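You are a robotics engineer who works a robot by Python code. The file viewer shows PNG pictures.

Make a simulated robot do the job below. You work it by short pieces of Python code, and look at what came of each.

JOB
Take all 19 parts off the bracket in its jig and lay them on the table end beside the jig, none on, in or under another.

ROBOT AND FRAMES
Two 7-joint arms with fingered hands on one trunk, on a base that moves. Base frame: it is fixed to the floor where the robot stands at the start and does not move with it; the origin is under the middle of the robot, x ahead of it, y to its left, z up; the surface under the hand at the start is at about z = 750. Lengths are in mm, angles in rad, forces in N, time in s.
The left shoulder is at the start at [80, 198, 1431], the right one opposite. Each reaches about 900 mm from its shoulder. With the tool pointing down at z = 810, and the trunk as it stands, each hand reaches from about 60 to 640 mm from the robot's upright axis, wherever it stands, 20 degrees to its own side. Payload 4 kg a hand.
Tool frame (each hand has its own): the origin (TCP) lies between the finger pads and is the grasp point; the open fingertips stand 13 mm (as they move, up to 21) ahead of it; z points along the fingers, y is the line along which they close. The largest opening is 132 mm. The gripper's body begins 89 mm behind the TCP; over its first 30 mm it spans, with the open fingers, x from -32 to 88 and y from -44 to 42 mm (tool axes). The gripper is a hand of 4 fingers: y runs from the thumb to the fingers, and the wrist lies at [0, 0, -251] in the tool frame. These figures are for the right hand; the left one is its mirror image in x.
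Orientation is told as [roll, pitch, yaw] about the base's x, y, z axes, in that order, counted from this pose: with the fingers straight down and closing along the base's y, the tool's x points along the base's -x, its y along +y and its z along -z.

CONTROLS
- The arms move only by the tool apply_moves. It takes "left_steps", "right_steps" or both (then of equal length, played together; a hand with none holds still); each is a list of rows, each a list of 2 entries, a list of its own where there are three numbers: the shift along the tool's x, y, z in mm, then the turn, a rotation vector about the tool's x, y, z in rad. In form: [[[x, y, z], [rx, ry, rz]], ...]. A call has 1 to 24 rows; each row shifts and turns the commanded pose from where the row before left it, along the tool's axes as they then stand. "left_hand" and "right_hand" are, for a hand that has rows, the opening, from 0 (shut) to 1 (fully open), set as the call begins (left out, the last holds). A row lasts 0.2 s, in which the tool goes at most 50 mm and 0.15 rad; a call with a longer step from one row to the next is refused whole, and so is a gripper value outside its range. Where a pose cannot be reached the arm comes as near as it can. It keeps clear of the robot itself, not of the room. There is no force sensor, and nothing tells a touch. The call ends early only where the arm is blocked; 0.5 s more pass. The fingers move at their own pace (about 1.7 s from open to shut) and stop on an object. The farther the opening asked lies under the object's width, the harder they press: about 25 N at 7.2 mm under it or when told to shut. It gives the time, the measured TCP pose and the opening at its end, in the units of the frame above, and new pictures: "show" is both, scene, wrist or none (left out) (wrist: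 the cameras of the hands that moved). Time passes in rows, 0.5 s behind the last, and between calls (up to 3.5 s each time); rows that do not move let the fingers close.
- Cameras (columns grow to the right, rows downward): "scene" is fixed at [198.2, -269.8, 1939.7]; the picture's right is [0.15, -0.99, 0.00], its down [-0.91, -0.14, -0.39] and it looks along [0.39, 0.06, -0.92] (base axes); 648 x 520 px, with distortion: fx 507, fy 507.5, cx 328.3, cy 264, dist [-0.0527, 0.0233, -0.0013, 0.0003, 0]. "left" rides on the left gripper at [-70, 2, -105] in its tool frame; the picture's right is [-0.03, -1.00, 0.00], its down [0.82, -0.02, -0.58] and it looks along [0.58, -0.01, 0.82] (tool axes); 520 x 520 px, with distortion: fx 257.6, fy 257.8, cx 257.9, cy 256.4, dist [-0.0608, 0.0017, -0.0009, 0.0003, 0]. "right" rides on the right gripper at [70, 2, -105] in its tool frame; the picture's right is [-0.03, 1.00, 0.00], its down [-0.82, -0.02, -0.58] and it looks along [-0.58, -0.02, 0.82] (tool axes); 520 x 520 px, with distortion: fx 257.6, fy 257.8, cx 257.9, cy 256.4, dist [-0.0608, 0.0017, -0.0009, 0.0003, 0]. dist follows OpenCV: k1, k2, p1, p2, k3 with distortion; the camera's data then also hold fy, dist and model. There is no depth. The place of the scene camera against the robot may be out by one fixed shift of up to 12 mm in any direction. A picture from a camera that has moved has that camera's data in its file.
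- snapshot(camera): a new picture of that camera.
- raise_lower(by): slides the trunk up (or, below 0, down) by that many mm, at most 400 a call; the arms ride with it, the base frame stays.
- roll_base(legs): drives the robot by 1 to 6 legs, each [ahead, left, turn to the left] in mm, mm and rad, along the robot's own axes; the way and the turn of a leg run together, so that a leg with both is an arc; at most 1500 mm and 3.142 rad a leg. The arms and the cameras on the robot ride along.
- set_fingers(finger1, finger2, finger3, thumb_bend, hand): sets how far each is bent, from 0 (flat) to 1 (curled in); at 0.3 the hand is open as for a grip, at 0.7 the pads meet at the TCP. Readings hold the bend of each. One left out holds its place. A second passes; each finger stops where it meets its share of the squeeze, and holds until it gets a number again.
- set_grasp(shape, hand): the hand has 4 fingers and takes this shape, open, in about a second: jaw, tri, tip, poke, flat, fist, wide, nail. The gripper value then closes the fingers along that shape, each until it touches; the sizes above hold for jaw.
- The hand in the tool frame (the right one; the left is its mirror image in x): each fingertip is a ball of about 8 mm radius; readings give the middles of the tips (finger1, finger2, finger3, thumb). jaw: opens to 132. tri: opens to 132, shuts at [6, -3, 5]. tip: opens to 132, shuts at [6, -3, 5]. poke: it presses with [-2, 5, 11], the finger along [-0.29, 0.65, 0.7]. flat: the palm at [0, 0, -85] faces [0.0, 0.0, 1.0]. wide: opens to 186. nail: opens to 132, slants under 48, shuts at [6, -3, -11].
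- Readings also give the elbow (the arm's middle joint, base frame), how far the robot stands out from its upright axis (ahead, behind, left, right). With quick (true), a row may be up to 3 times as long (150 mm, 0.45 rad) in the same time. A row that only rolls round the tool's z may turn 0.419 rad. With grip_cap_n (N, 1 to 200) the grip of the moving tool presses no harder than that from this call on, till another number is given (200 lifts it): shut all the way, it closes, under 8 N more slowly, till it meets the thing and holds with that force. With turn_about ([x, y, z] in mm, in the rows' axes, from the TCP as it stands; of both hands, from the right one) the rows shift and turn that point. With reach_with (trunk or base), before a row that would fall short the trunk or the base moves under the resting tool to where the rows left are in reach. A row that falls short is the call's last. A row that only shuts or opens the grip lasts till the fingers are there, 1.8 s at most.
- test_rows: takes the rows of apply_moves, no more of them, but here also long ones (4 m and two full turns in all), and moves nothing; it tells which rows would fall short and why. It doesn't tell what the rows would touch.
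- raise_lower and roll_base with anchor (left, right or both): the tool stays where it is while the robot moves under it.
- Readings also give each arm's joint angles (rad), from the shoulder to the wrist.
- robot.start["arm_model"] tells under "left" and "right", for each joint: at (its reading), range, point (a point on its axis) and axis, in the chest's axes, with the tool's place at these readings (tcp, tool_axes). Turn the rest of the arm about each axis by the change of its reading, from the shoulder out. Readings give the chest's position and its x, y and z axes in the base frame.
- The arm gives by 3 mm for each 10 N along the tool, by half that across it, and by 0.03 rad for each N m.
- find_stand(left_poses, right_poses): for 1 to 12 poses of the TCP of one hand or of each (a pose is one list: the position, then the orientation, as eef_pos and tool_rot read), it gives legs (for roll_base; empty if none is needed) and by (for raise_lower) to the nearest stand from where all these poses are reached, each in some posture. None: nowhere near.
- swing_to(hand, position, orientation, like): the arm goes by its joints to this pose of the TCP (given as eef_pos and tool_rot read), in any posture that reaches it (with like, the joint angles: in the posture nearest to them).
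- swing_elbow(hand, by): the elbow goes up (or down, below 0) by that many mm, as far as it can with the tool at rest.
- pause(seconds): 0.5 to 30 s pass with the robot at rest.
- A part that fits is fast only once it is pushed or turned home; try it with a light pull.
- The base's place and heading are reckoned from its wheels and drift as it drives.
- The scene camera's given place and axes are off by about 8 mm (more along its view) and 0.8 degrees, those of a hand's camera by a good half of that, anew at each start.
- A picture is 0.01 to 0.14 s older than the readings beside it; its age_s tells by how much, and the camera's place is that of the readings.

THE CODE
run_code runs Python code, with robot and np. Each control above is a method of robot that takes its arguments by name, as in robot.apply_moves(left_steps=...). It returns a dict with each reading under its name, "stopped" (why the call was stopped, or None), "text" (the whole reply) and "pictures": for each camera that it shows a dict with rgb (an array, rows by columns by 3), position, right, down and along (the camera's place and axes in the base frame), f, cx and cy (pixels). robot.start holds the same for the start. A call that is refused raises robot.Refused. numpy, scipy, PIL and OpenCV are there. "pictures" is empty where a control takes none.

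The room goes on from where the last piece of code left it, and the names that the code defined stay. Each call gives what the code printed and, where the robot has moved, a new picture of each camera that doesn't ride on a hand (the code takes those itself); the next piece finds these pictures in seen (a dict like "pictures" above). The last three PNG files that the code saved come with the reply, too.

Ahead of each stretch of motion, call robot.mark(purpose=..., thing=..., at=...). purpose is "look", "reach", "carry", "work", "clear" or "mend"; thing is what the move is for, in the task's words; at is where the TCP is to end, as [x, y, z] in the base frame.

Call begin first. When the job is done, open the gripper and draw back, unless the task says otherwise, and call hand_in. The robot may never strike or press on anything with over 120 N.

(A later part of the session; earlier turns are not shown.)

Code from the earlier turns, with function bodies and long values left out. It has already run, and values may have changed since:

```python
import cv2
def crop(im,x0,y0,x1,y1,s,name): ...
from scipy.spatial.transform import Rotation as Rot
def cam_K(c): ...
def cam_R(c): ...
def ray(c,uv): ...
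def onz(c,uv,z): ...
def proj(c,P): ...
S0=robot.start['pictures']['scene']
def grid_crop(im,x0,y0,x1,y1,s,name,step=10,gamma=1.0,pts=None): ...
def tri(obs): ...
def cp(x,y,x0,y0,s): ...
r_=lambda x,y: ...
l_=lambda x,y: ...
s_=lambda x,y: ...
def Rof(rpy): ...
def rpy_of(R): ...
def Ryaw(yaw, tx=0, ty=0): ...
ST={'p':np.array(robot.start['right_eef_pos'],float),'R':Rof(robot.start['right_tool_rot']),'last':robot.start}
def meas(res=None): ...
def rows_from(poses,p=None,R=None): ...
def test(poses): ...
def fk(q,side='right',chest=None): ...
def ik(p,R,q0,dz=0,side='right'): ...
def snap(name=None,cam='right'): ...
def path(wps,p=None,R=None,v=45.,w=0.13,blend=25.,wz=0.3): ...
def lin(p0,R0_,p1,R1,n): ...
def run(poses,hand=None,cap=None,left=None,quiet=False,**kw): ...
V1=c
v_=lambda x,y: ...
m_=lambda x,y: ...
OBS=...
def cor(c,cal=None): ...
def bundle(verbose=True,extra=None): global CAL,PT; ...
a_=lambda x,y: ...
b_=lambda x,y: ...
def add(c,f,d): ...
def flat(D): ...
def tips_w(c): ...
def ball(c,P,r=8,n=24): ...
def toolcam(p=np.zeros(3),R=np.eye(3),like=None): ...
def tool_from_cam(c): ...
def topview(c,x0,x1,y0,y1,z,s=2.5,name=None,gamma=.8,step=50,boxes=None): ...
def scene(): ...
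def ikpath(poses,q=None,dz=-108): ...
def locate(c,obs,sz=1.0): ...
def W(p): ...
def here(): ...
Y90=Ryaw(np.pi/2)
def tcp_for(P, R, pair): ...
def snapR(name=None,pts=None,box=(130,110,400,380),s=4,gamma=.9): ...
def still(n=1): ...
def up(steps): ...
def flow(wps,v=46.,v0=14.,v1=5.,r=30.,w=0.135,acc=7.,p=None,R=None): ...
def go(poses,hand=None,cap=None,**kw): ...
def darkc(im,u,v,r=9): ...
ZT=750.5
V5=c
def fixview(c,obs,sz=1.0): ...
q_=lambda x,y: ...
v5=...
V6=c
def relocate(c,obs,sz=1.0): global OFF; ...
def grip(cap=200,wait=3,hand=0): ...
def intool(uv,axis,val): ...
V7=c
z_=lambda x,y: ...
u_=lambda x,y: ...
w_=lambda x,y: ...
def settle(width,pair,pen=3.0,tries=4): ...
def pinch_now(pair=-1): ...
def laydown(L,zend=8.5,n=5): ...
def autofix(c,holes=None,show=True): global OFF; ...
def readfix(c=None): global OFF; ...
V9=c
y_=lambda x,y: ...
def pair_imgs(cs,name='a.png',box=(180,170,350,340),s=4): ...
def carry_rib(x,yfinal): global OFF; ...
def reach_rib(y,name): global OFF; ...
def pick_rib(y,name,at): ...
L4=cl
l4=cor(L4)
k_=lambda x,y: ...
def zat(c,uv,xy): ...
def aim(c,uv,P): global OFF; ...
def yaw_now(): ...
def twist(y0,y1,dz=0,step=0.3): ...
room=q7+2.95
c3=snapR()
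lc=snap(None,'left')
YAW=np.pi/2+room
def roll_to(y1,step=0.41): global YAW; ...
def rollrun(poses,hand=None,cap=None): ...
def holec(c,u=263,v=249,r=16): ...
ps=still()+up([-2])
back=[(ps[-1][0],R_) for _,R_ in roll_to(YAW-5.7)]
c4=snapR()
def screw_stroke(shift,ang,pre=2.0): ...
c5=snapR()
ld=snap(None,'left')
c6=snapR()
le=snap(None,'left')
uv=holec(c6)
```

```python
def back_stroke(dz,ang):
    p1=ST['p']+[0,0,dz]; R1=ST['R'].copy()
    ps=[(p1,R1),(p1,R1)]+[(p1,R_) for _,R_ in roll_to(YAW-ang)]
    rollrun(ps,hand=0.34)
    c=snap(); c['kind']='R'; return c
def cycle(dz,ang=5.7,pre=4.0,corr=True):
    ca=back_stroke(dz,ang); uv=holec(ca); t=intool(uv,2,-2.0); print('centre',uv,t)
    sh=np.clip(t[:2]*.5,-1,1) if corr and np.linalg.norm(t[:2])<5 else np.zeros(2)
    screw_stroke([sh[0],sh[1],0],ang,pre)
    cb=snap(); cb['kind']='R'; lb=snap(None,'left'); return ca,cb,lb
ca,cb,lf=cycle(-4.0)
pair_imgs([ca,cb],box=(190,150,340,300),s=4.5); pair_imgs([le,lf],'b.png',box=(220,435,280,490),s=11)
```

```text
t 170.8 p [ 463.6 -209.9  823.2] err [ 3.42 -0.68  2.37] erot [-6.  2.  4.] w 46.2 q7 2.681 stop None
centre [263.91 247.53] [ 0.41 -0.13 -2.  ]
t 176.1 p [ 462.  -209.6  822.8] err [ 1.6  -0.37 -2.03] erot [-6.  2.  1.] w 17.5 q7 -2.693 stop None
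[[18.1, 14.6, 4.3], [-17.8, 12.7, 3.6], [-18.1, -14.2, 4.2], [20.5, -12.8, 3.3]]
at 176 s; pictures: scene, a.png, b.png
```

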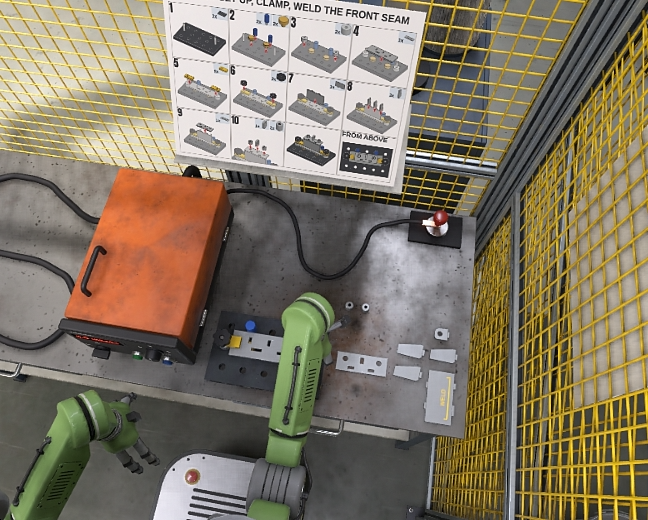

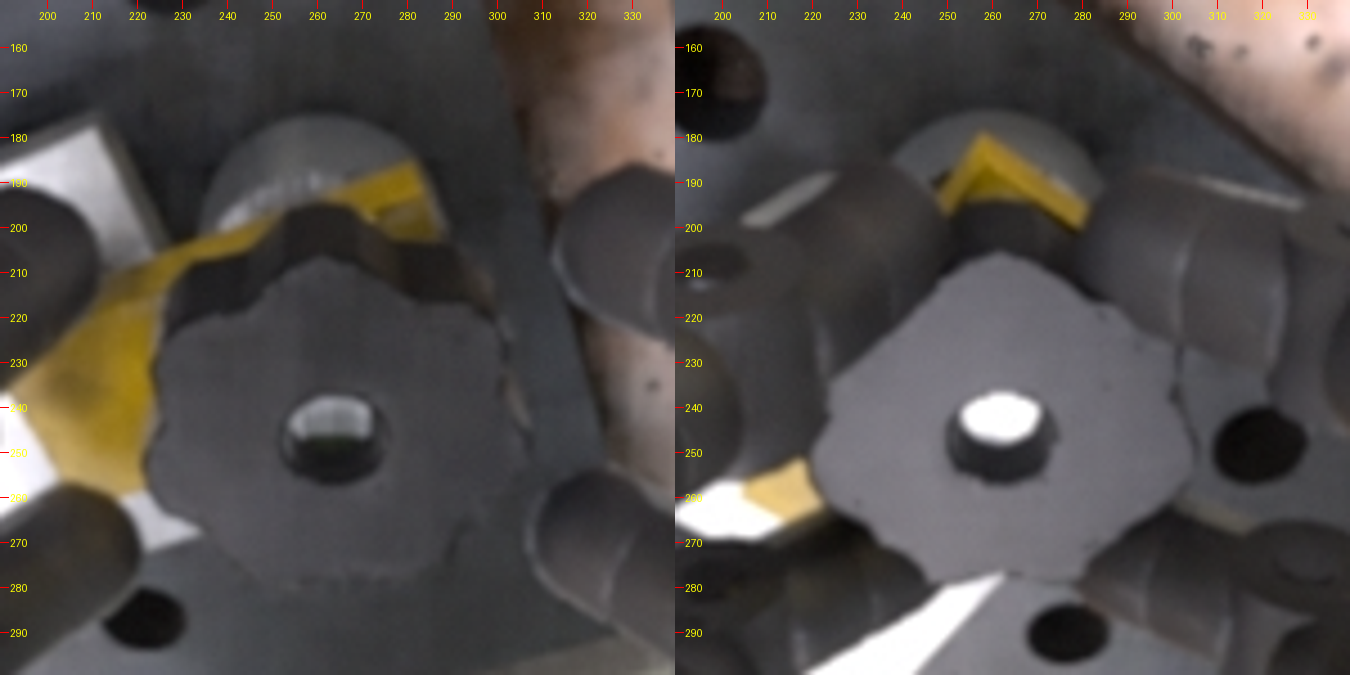

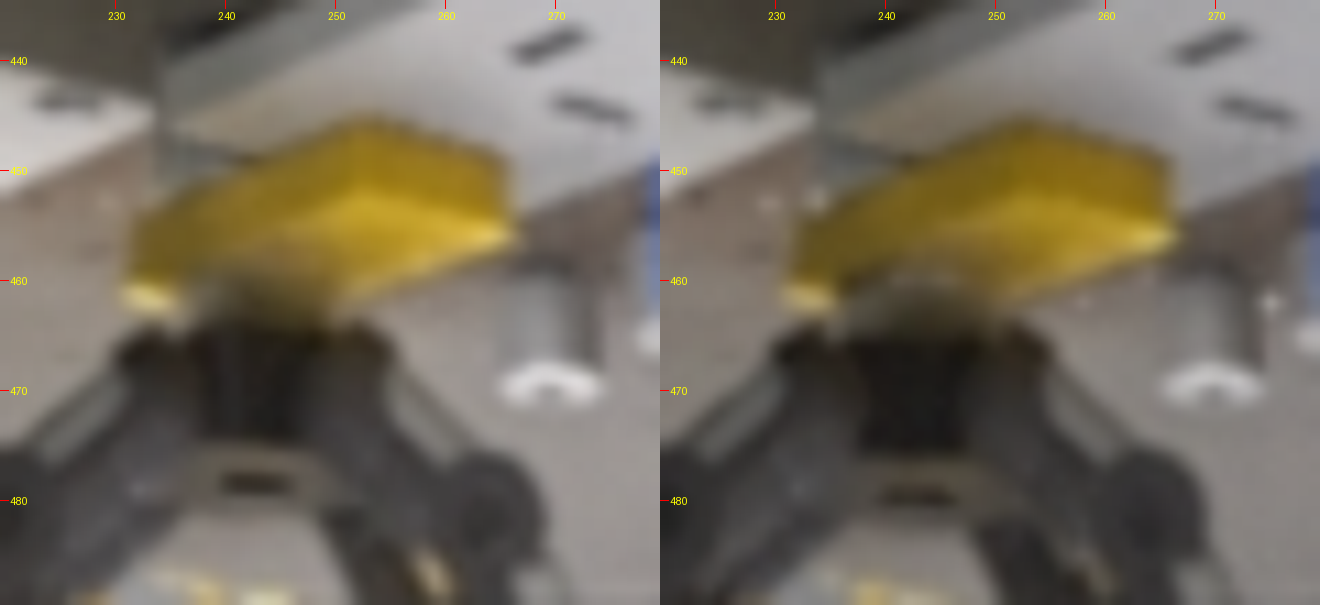

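```python
ca,cb,lg=cycle(-2.8)
pair_imgs([ca,cb],box=(190,150,340,300),s=4.5); pair_imgs([lf,lg],'b.png',box=(220,435,280,490),s=11)
```

```text
t 179.7 p [ 463.9 -210.   823.5] err [ 3.5  -0.77  1.47] erot [-5. -2. -5.] w 45.6 q7 2.648 stop None
centre [263.45 249.5 ] [-0.71 -0.36 -2.  ]
t 184.6 p [ 463.5 -209.9  824.6] err [ 3.38 -0.96 -1.43] erot [2. 5. 3.] w 16.0 q7 -2.691 stop None
[[17.9, 14.6, 4.8], [-18.3, 15.3, 3.7], [-17.5, -15.4, 4.3], [20.8, -9.9, 3.6]]
at 185 s; pictures: scene, a.png, b.png
```

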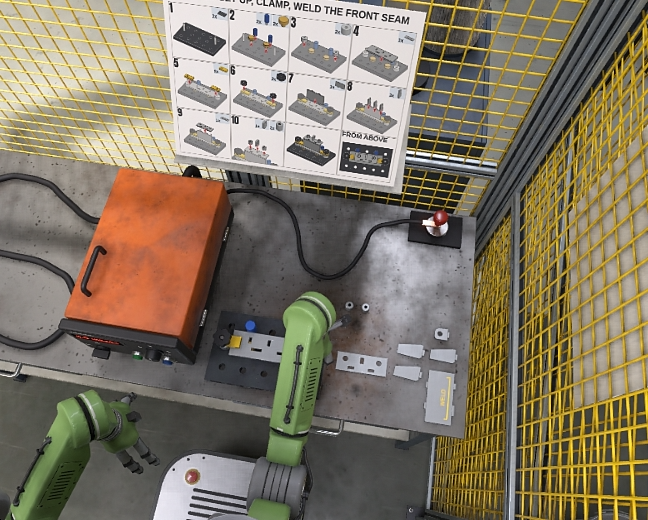

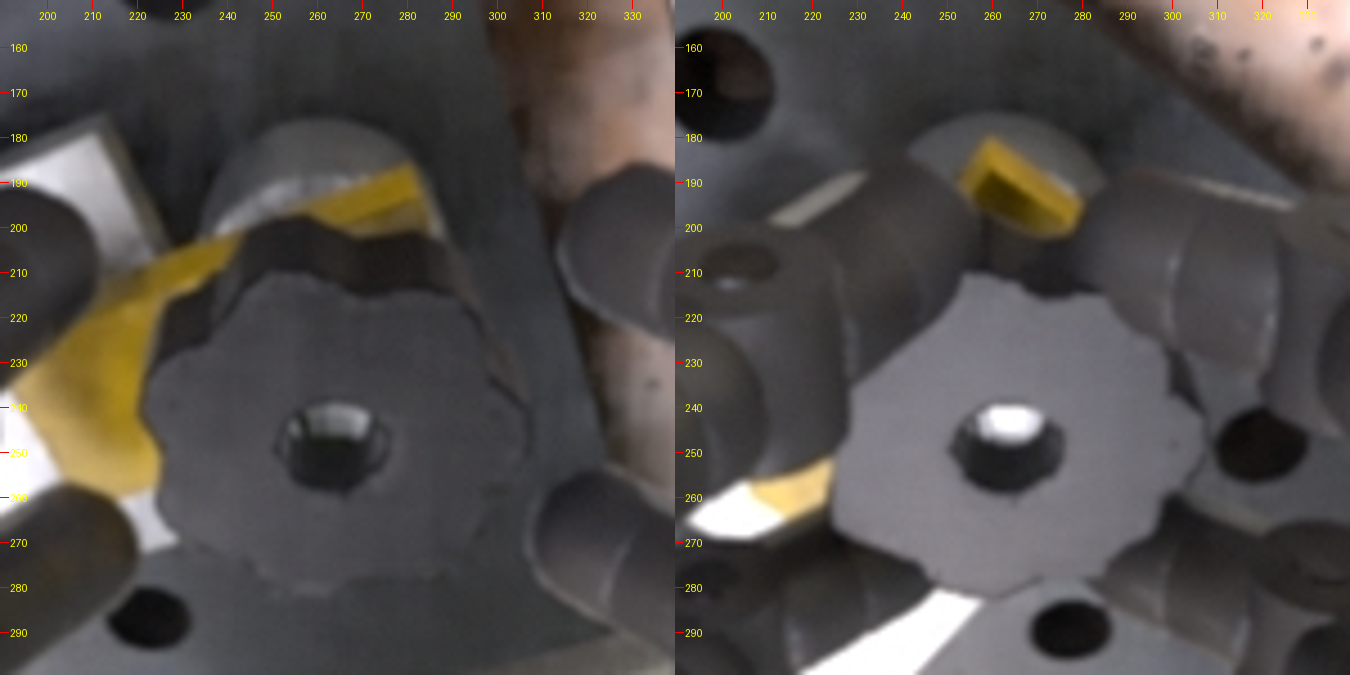

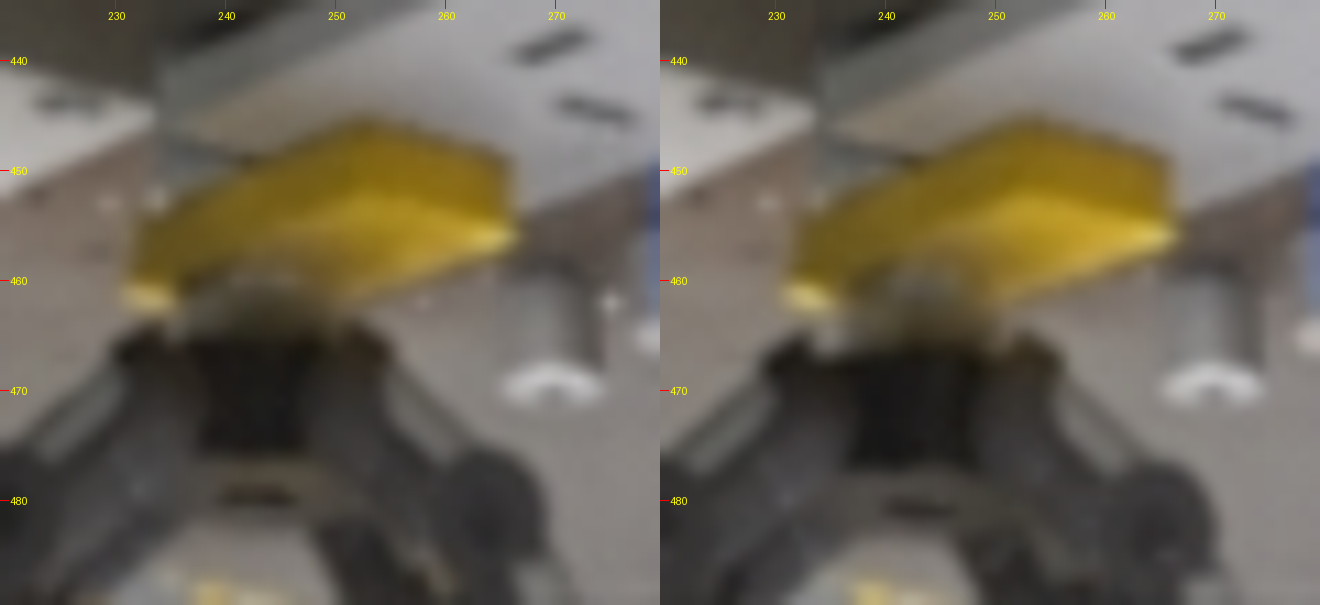

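```python
nstroke=3
for i in range(2):
    lp=lg
    ca,cb,lg=cycle(-2.7); nstroke+=1
    ez=meas()[0][2]-ST['p'][2]; print('stroke',nstroke,'z err',ez)
    if ez>0: break
pair_imgs([ca,cb],box=(190,150,340,300),s=4.5); pair_imgs([lp,lg],'b.png',box=(220,435,280,490),s=11)
```

```text
t 188.2 p [ 462.6 -209.1  825.6] err [ 2.48 -0.16  2.27] erot [-1.  3. -6.] w 45.1 q7 2.653 stop None
centre [263.2  245.98] [ 1.3  -0.45 -2.  ]
t 193.1 p [ 463.5 -207.9  827.8] err [2.7  1.04 0.47] erot [ 2. -4.  4.] w 16.9 q7 -2.686 stop None
[[18.2, 14.4, 4.5], [-17.9, 14.7, 3.9], [-17.5, -14.2, 3.7], [19.0, -14.4, 4.2]]
stroke 4 z err 0.4656156766923232
at 193 s; pictures: scene, a.png, b.png
```

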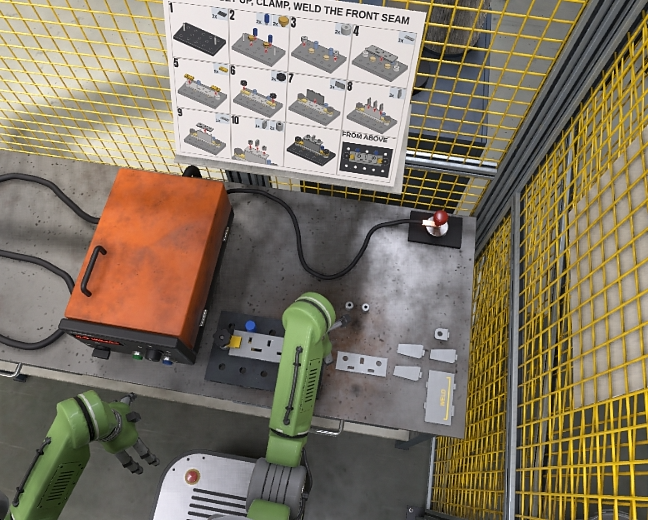

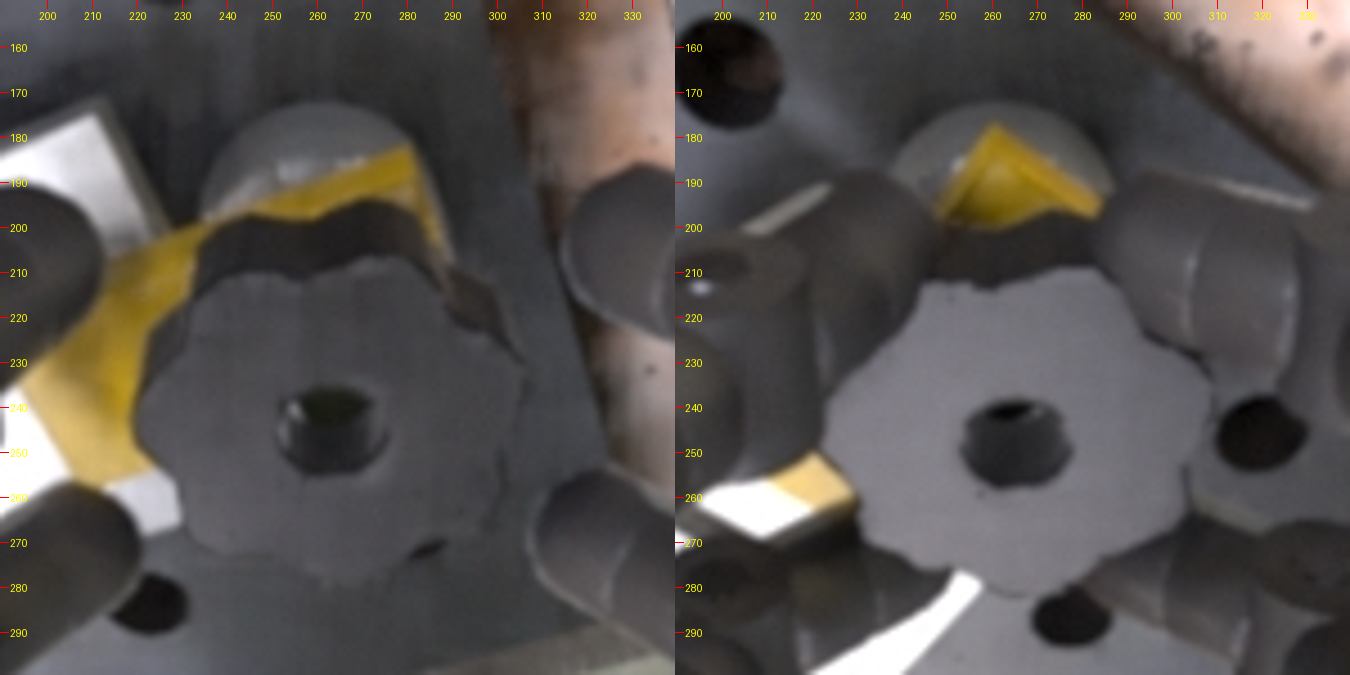

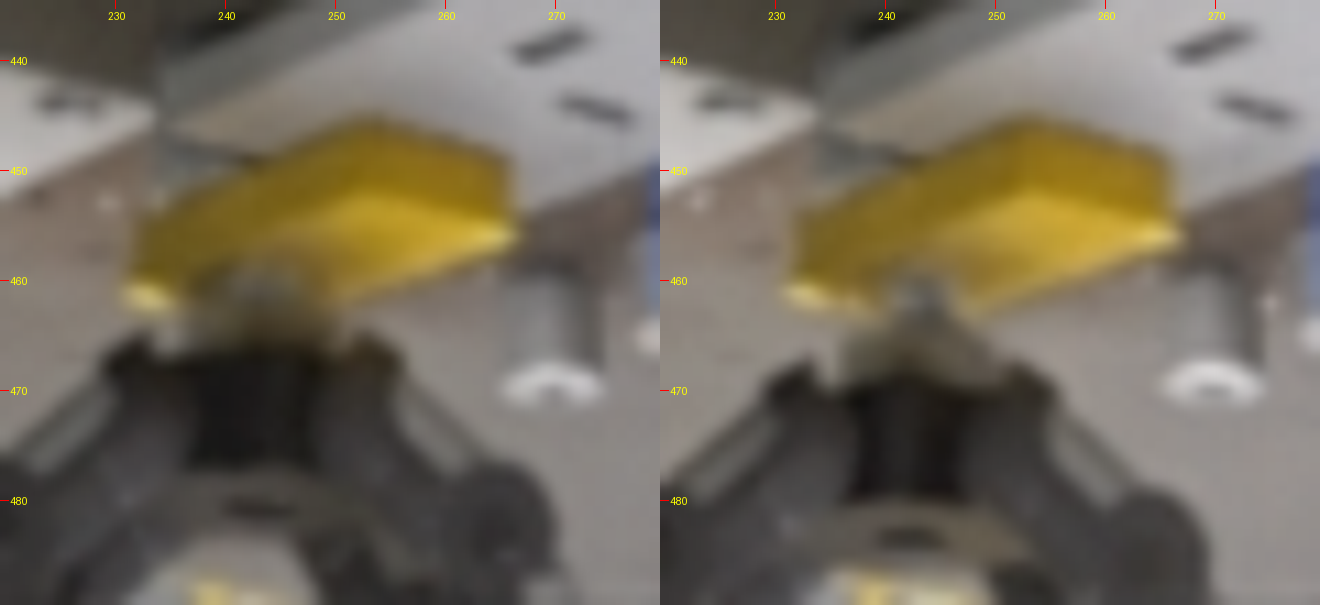

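```python
robot.mark(purpose='carry',thing='right clamp knob',at=[535,-350,771])
run(up([2,3])); ez=meas()[0][2]-ST['p'][2]
if ez>-1.5: run(up([4,6,8])); print(ST['last']['right_fingertips'])
c=snapR(); lg=snap(None,'left'); pair_imgs([cb,c],box=(190,150,340,300),s=4.5); pair_imgs([lg],'b.png',box=(220,435,280,495),s=11)
```

```text
t 194.0 p [ 463.2 -210.1  832.5] err [ 2.4  -1.16  0.17] erot [ 0. -2. -3.] w 16.9 stop None
t 195.1 p [ 461.8 -208.   850.9] err [1.   0.94 0.57] erot [ 1. -3.  1.] w 16.9 stop None
[[17.8, 15.6, 4.4], [-17.9, 14.7, 3.9], [-17.5, -14.2, 3.7], [19.0, -14.4, 4.2]]
cam-cmd [ 3.5  -0.75  0.48] eef-cmd [1.   0.94 0.57]
at 195 s; pictures: scene, a.png, b.png
```

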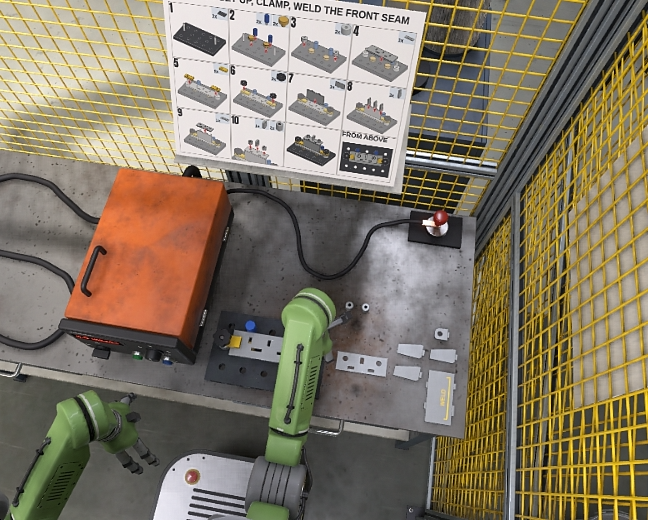

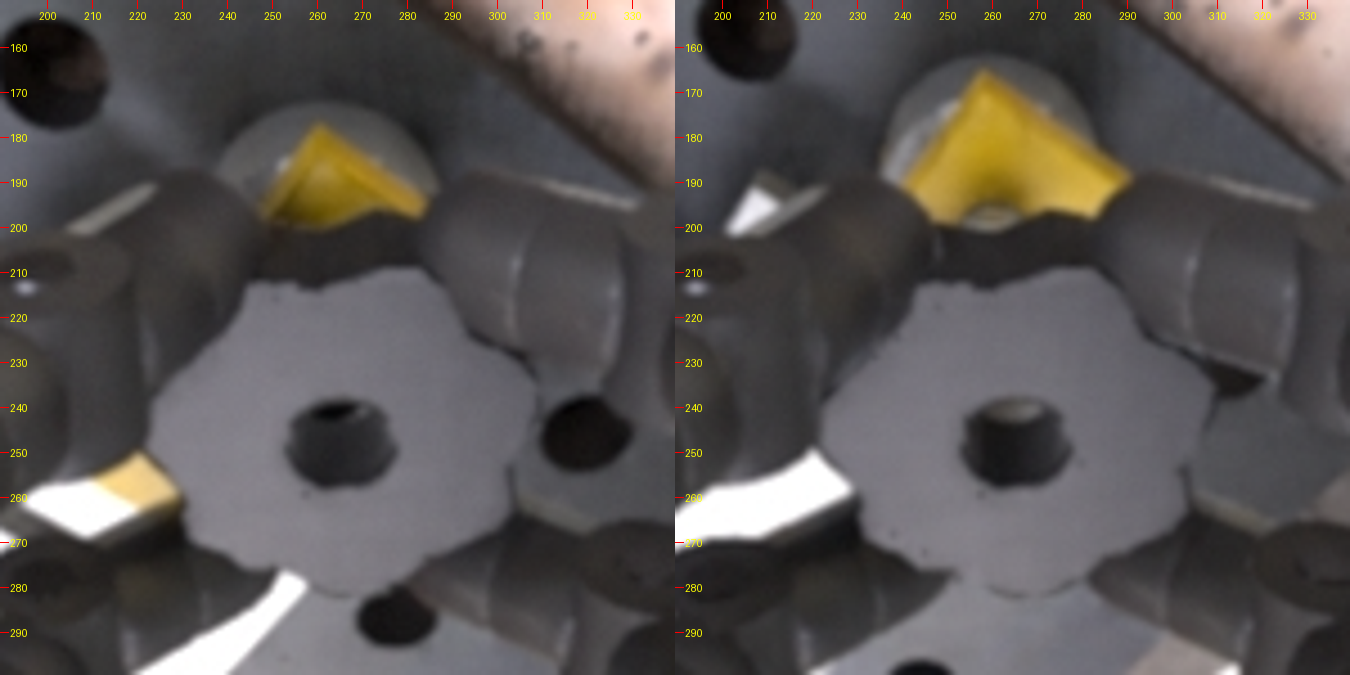

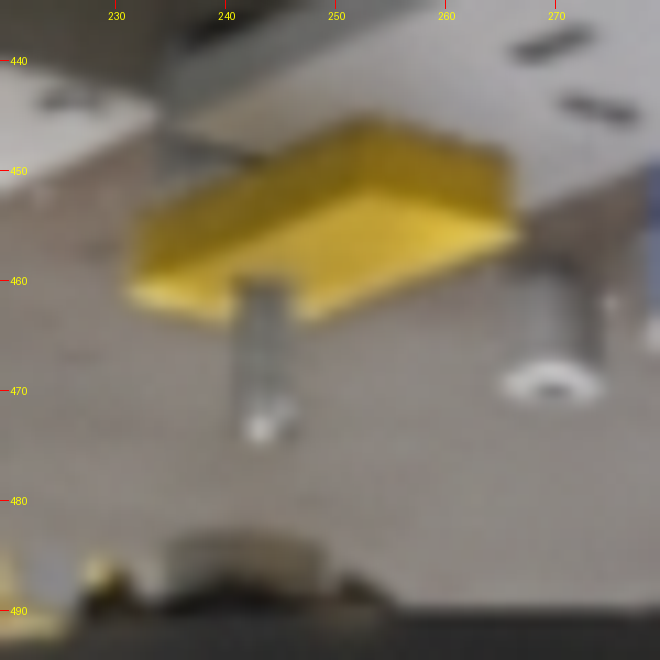

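```python
readfix(c); print(zat(l4,cp(245,545,220,435,11),(462,-205)),here())
OFF=np.array([3.8,-0.3,1.2])
d=np.array([538,-355,770.3]); h=here()
go(flow([(h+[20,-45,2],Ryaw(1.95)),(d+[0,0,45],Y90),(d,Y90)],v1=3)); YAW=np.pi/2
c=snapR()
robot.mark(purpose='clear',thing='right clamp knob',at=[float(v) for v in d])
run(still(),hand=0.33); c2=snapR(); print(holec(c),holec(c2)); pair_imgs([c,c2],box=(170,130,360,320),s=3.5)
```

```text
832.4845293240583 [ 464.05 -208.59  850.66]
t 197.5 p [ 537.4 -357.5  771.2] err [ 3.2 -2.8  2.1] erot [-6. -5. -4.] w 16.7 stop None
cam-cmd [ 5.97 -2.68  1.49] eef-cmd [ 3.2 -2.8  2.1]
t 198.9 p [ 537.5 -357.5  771.5] err [ 3.3 -2.8  2.4] erot [-6. -5. -4.] w 44.9 stop None
cam-cmd [ 6.1  -2.7   1.77] eef-cmd [ 3.3 -2.8  2.4]
[264.14 248.14] [264.36 246.23]
at 199 s; pictures: scene, a.png
```

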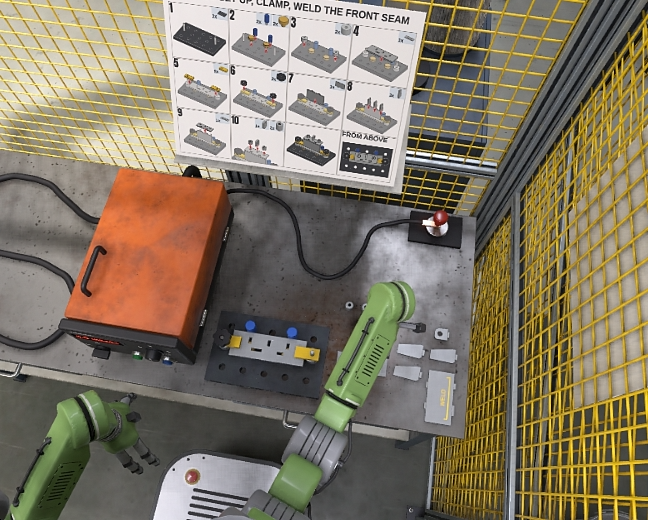

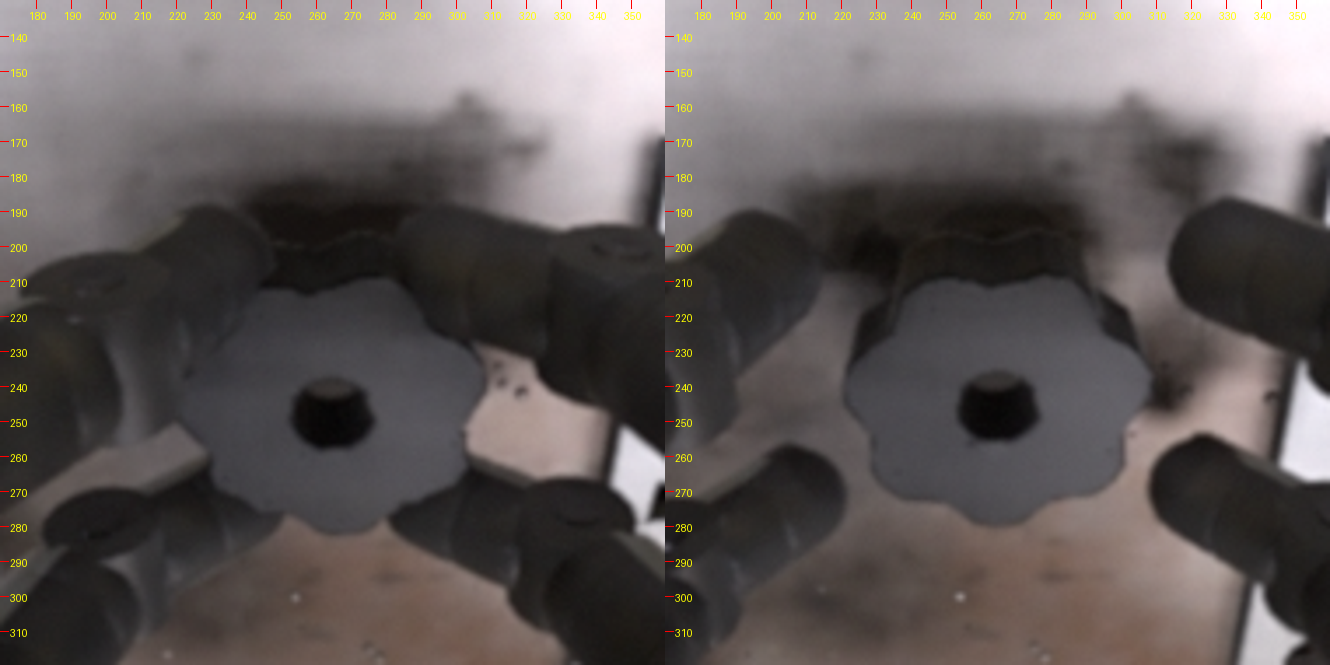

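```python
v1=autofix.__globals__['fixview'](V1,[(PT[k],uv) for k in ('h1','h2','h3','h4','h5') for cc,uv in OBS[k] if cc is V1])
v6=autofix(V6,show=False); v7=autofix(V7,show=False); v9=autofix(V9,show=False)
grid_crop(V1['rgb'],170,250,330,380,6,'a.png',gamma=.6)
grid_crop(V5['rgb'],150,240,400,480,4,'b.png',gamma=.55)
grid_crop(c2['rgb'],0,160,520,520,2.4,'c.png',gamma=.6,step=20)
readfix(c2)
```

```text
at 199 s; pictures: a.png, b.png, c.png
```

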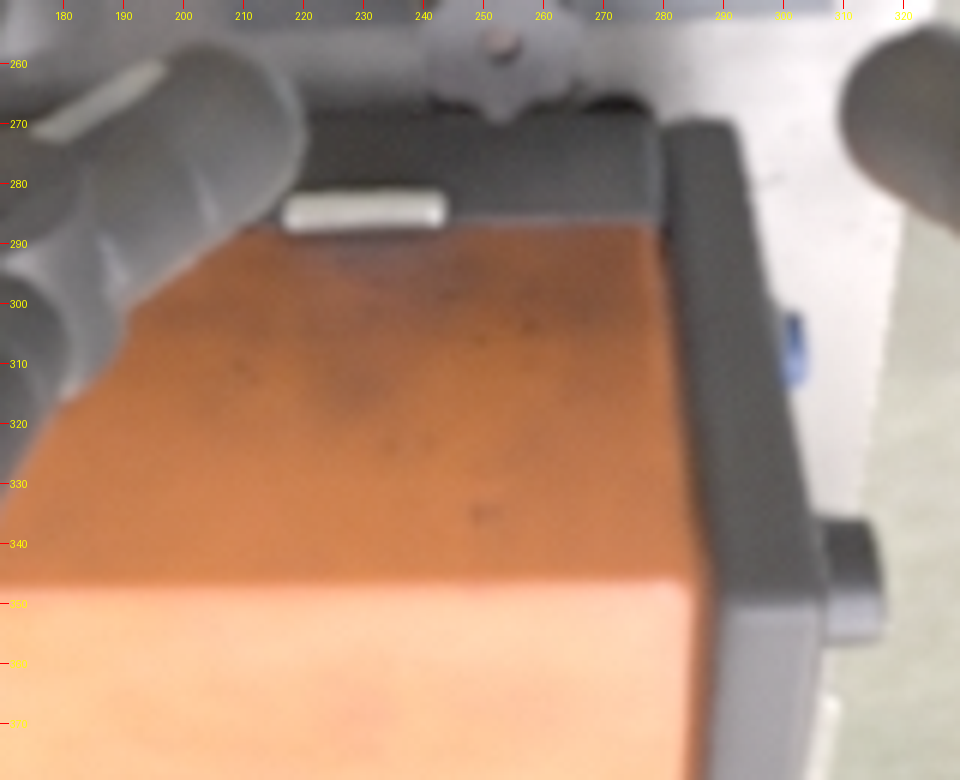

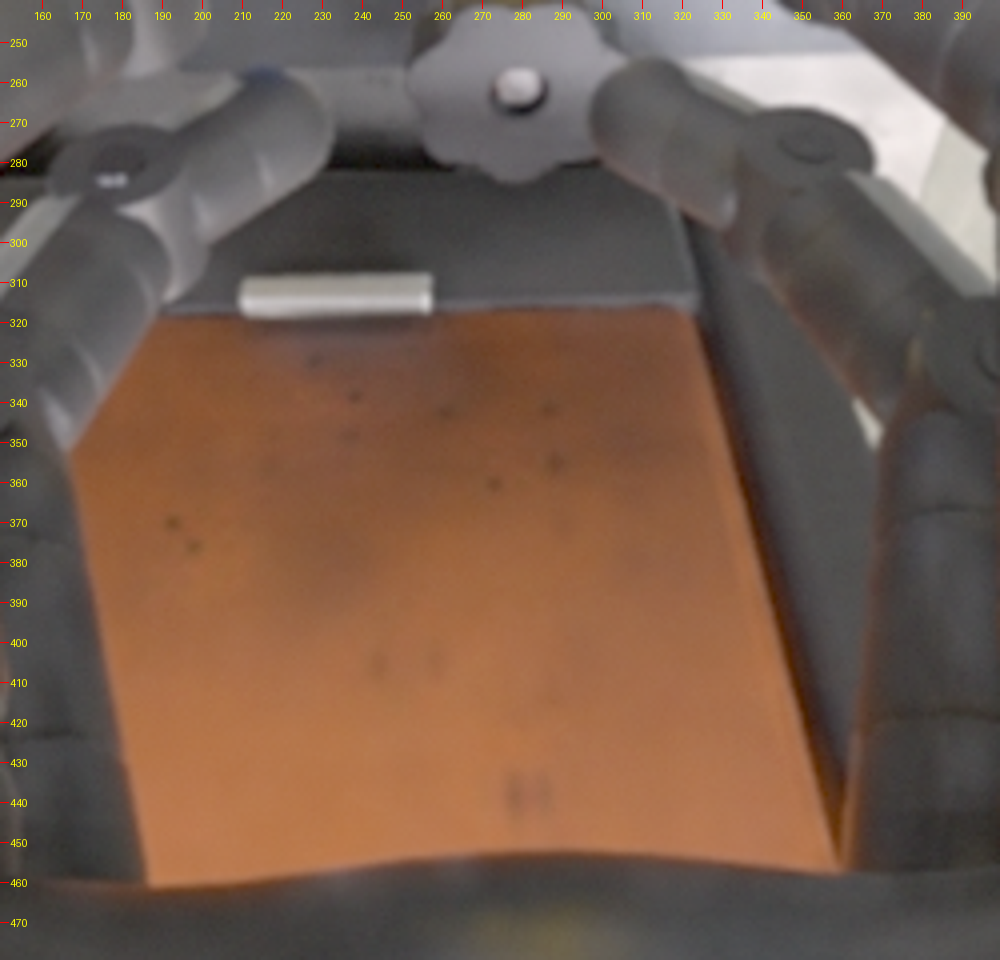

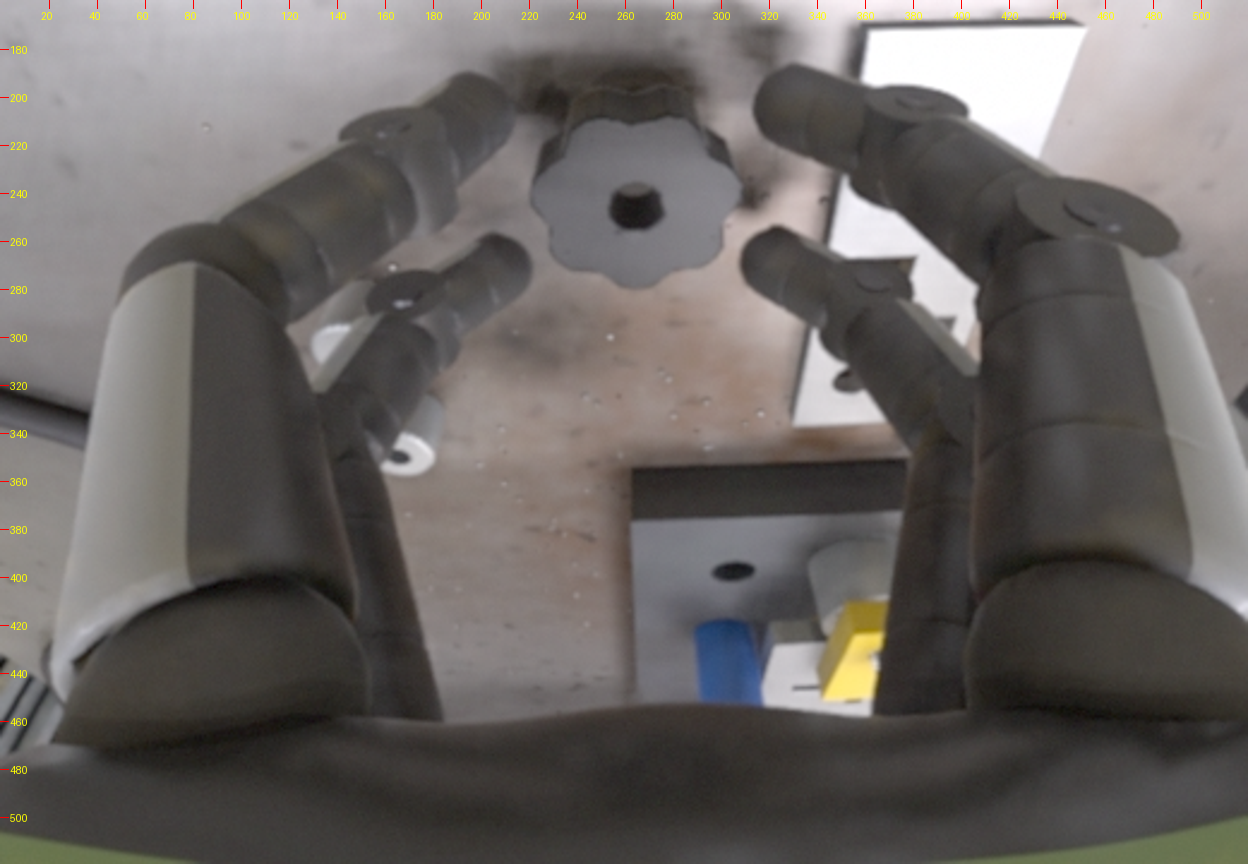

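```python
A_=lambda x,y:cp(x,y,170,250,6); B_=lambda x,y:cp(x,y,150,240,4); C_=lambda x,y:cp(x,y,0,160,2.4)
s0=cor(S0)
print('hinge front',tri([(v1,A_(446,210)),(v5,B_(432,294)),(s0,s_(57,232))]))
print('hinge back',tri([(v1,A_(284,213)),(v5,B_(241,297)),(s0,s_(98,88))]))
print('lid low corner',tri([(v1,A_(660,227)),(v5,B_(693,311)),(s0,cp(612,793,40,150,4))]))
print('speck',tri([(v1,A_(530,325)),(v5,B_(556,463))]),tri([(v1,A_(481,513)),(v5,B_(525,795))]),tri([(v1,A_(236,364)),(v5,B_(173,524))]))
print('top corner',tri([(v1,A_(700,580)),(s0,cp(563,742,40,150,4))]))
print('bezel foot',onz(v1,[A_(733,122)],ZT),onz(s0,[cp(617,853,40,150,4)],ZT))
print('bezel top',tri([(v1,A_(822,606)),(s0,cp(545,788,40,150,4))]))
for y in (66,70,74):
    d=ray(v1,[A_(400,583)])[0]; p=v1['position']; print(y,p+d*(y-p[1])/d[1])
for x in (28,30): print('hub2',intool(C_(1098,213),0,x),intool(C_(1180,238),0,x),intool(C_(1017,200),0,x),'hub1',intool(C_(915,102),0,x),intool(C_(968,108),0,x))
print('proximal outer',[intool(C_(*q),0,22) for q in ((1185,285),(1245,450),(112,310),(60,600))])
```

```text
hinge front (array([481.38,  54.02, 823.9 ]), array([1.09, 0.38, 0.71]))
hinge back (array([522.35,  53.75, 823.7 ]), array([0.58, 0.33, 0.79]))
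lid low corner (array([425.9 ,  58.07, 827.49]), array([1.36, 0.52, 1.  ]))
speck (array([458.95,  55.89, 863.93]), array([0.41, 0.41])) (array([469.19,  56.  , 918.49]), array([0.17, 0.17])) (array([527.71,  54.73, 875.69]), array([0.33, 0.33]))
top corner (array([425.58,  57.03, 936.52]), array([1.55, 1.55]))
bezel foot [[395.56  85.05 750.5 ]] [[407.15  69.01 750.5 ]]
bezel top (array([400.46,  58.07, 942.21]), array([0.54, 0.54]))
66 [486.83  66.   928.66]
70 [487.32  70.   925.84]
74 [487.8   74.   923.01]
hub2 [ 28.    53.15 -46.21] [ 28.    59.62 -51.48] [ 28.    44.86 -43.05] hub1 [ 28.    43.79 -14.59] [ 28.    51.17 -17.1 ]
hub2 [ 30.    50.38 -49.07] [ 30.    56.53 -54.08] [ 30.    42.51 -46.07] hub1 [ 30.    41.49 -19.03] [ 30.    48.51 -21.41]
proximal outer [array([ 22.  ,  62.58, -52.64]), array([ 22.  ,  51.76, -74.5 ]), array([ 22.  , -62.32, -52.19]), array([ 22.  , -45.18, -84.65])]
at 199 s; pictures: none, as the robot has not moved
```

```python
OFF=np.array([4.3,3.0,1.0])
KL=np.array([464.1,1.3,823.0]); YAW=np.pi/2-0.31; Rk=Ryaw(YAW)
g=np.array([KL[0],KL[1],821.0])
robot.mark(purpose='reach',thing='left clamp knob',at=[float(v) for v in g])
h=here()
ps=flow([(h+[0,0,55],Y90),([490,-230,862],Y90),([g[0],g[1]-3,862],Rk),(g+[0,-2,19],Rk)],r=22,v0=12); print(len(ps))
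go(ps)
c=snapR('a.png',box=(130,100,400,370)); readfix(c); print(here())
```

```text
14
t 202.1 p [462.3  -2.9 840.1] err [2.5 0.8 1.1] erot [-1.  0.  0.] w 43.9 stop None
cam-cmd [ 3.51  1.26 -1.21] eef-cmd [2.5 0.8 1.1]
[463.8   -2.42 838.75]
at 202 s; pictures: scene, a.png
```

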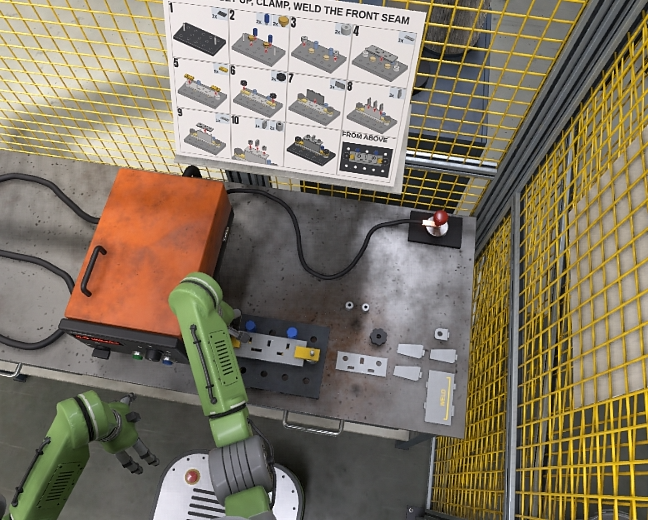

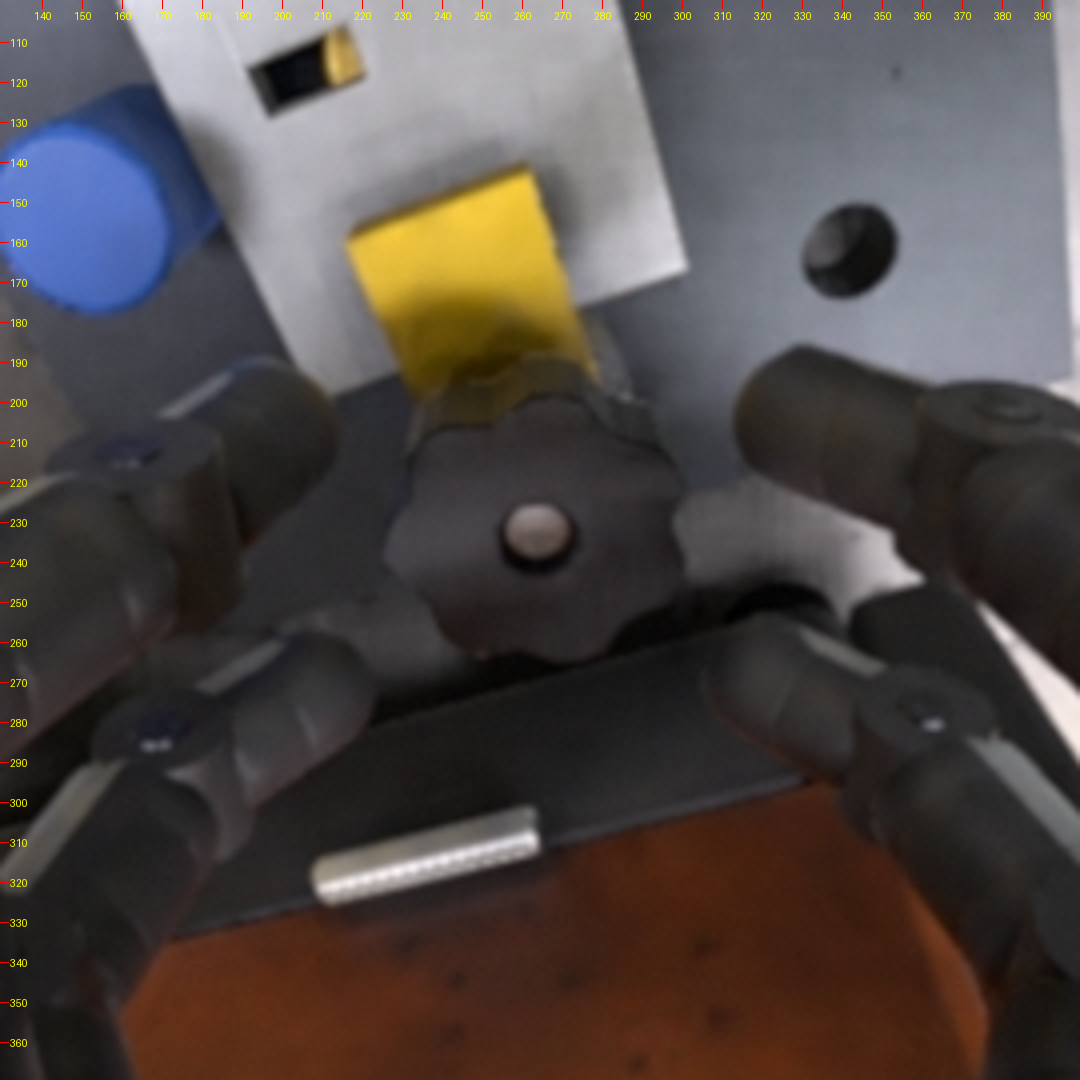

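```python
aim(c,y_(540,537),KL)
go(flow([(g,Rk)],v0=6,v1=3),hand=0.3)
robot.mark(purpose='work',thing='left clamp knob',at=[float(v) for v in g])
run(still(3),hand=0,cap=200); print(ST['last']['right_fingertips'])
c=snapR(); print(intool(holec(c),2,-2.0))
rollrun(roll_to(np.pi/2+0.34,step=0.13)); print(ST['last']['right_fingertips'])
c2=snapR(); l5=snap(None,'left'); pair_imgs([c,c2],box=(190,150,340,300),s=4.5); pair_imgs([L4,l5],'b.png',box=(310,390,380,460),s=9)
```

```text
feature in tool [-2.57  0.66 15.75] OFF [ 4.15  2.35 -0.25]
t 203.1 p [461.4  -1.2 822. ] err [ 1.45 -0.15  0.75] erot [-2. -2.  0.] w 39.1 stop None
t 205.0 p [462.6  -0.9 821.1] err [ 2.65  0.15 -0.15] erot [-1.  0.  1.] w 15.1 stop None
[[17.9, 11.2, 3.6], [-17.3, 18.3, 3.8], [-17.8, -18.0, 3.4], [20.7, -10.4, 4.0]]
cam-cmd [ 5.27 -0.9  -0.38] eef-cmd [ 2.65  0.15 -0.15]
[-1.99 -0.9  -2.  ]
t 206.8 p [465.   -2.7 821.1] err [ 5.05 -1.65 -0.15] erot [ 3. -1.  1.] w 15.1 q7 -2.129 stop None
[[17.9, 11.2, 3.6], [-17.3, 18.3, 3.8], [-17.8, -18.0, 3.4], [19.8, -8.9, 3.9]]
cam-cmd [ 5.72 -1.78 -0.29] eef-cmd [ 5.05 -1.65 -0.15]
at 207 s; pictures: scene, a.png, b.png
```

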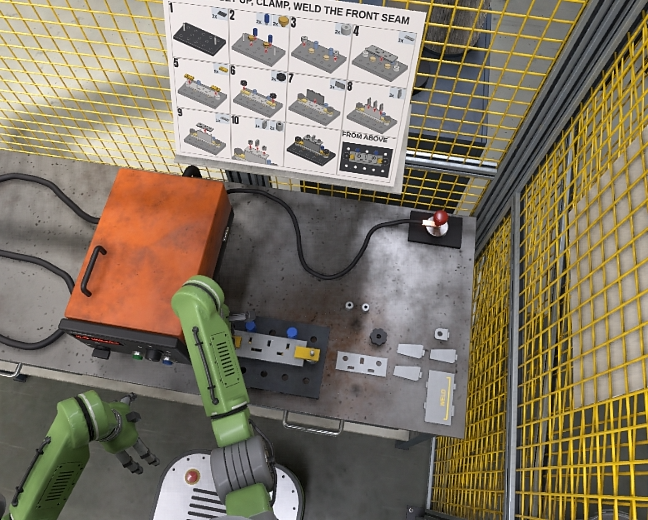

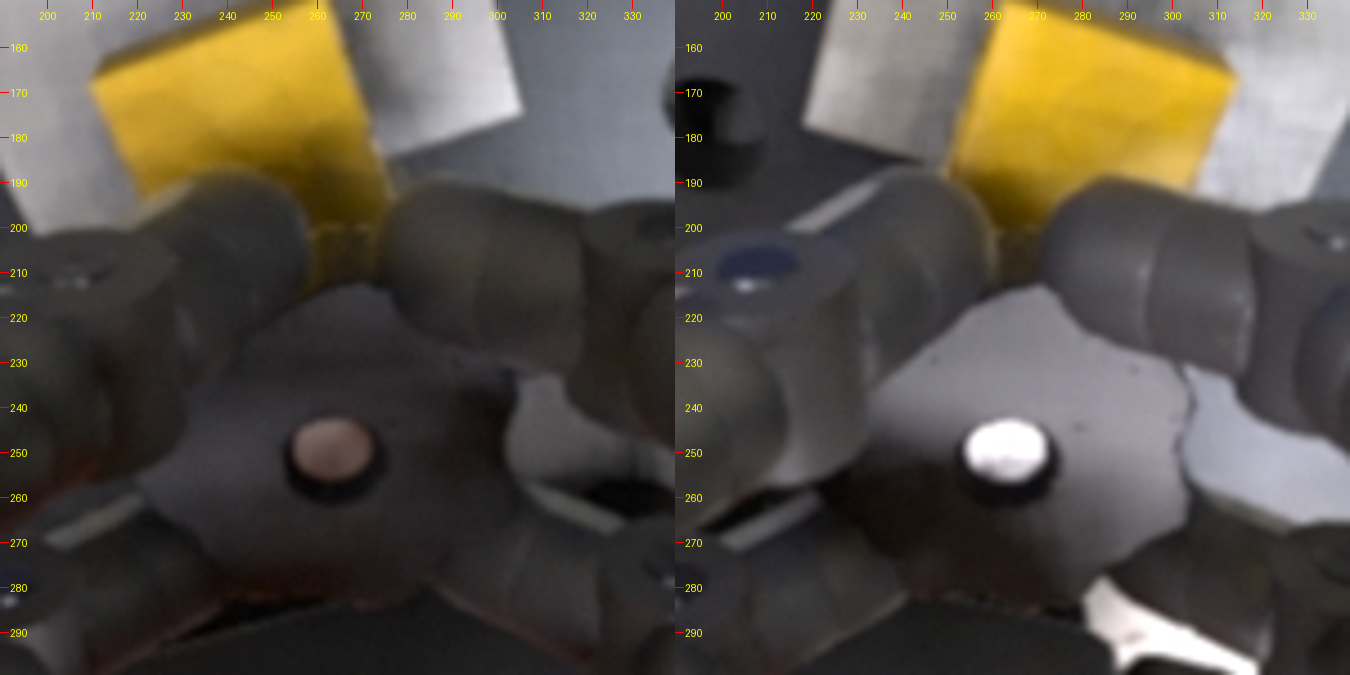

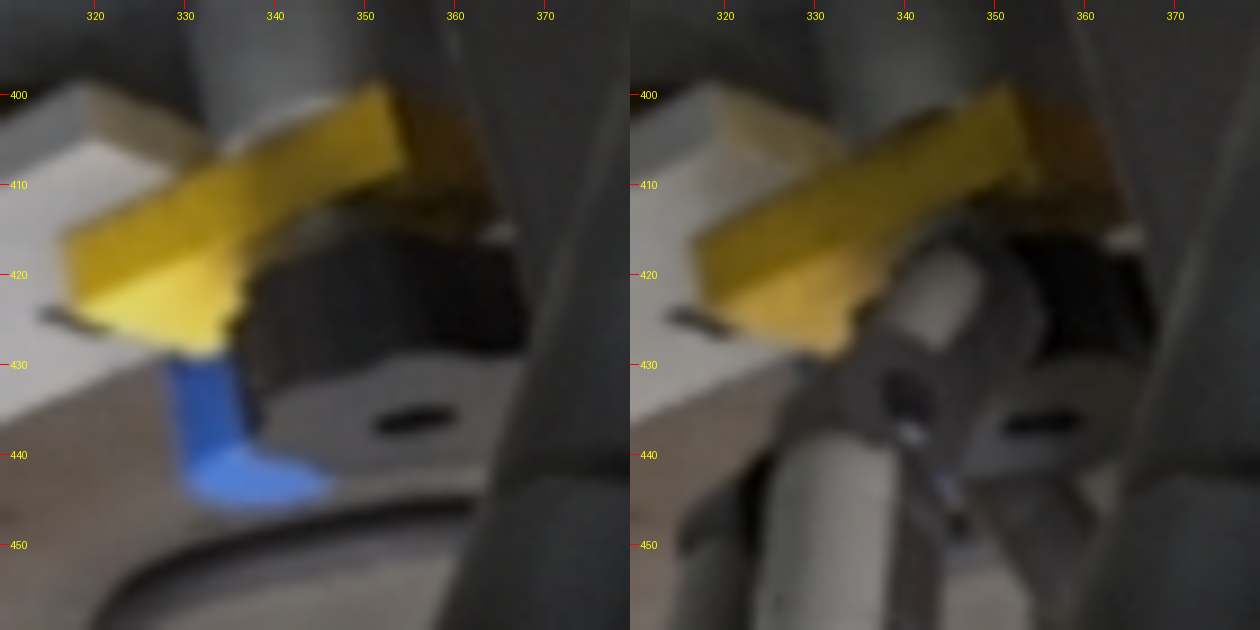

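```python
OFF=np.array([4.2,1.5,0.3])
Rs=Ryaw(np.pi/2,0,0.10); F2=np.array([-18,27.8,5.]); TH=np.radians(150); ZS=826.8; RAD=13.3
def ball_tcp(th,z): return np.array([KL[0]+RAD*np.cos(th),KL[1]+RAD*np.sin(th),z])-Rs@F2
def orbit(turns,n=12,pitch=1.4):
    global TH,ZS
    out=[]
    for i in range(int(round(turns*n))):
        TH+=2*np.pi/n; ZS+=pitch/n; out.append((W(ball_tcp(TH,ZS)),Rs))
    return out
robot.mark(purpose='work',thing='left clamp knob',at=[float(v) for v in ball_tcp(TH,ZS)])
h=here()
ps=still()+flow([(h+[0,-1,19],Ryaw(np.pi/2+.2)),(ball_tcp(TH,838),Rs),(ball_tcp(TH,ZS),Rs)],v0=8,v1=2,r=5)
go(ps,hand=0.3); YAW=np.pi/2; print(ST['last']['right_fingertips'])
c=snapR(); l6=snap(None,'left')
go(orbit(1)); print(ST['last']['right_fingertips'])
c2=snapR(); l7=snap(None,'left'); pair_imgs([c,c2],box=(230,180,400,330),s=4); pair_imgs([l6,l7],'b.png',box=(310,390,380,460),s=9)
```

```text
t 209.2 p [477.7  -8.8 837.8] err [1.52 2.16 4.53] erot [ 1. -3. -2.] w 39.7 stop None
[[17.9, 28.0, 5.2], [-17.8, 27.7, 5.7], [-18.0, -28.1, 4.5], [19.1, -28.3, 5.2]]
cam-cmd [4.76 2.64 5.2 ] eef-cmd [1.52 2.16 4.53]
t 212.1 p [479.4 -16.4 835.5] err [ 3.22 -5.44  0.83] erot [-13.  -0.   3.] w 36.7 stop None
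[[17.9, 28.0, 5.2], [-17.8, 16.3, 3.3], [-18.0, -28.1, 4.5], [19.1, -28.3, 5.2]]
cam-cmd [ 3.13 -5.22  1.36] eef-cmd [ 3.22 -5.44  0.83]
at 212 s; pictures: scene, a.png, b.png
```

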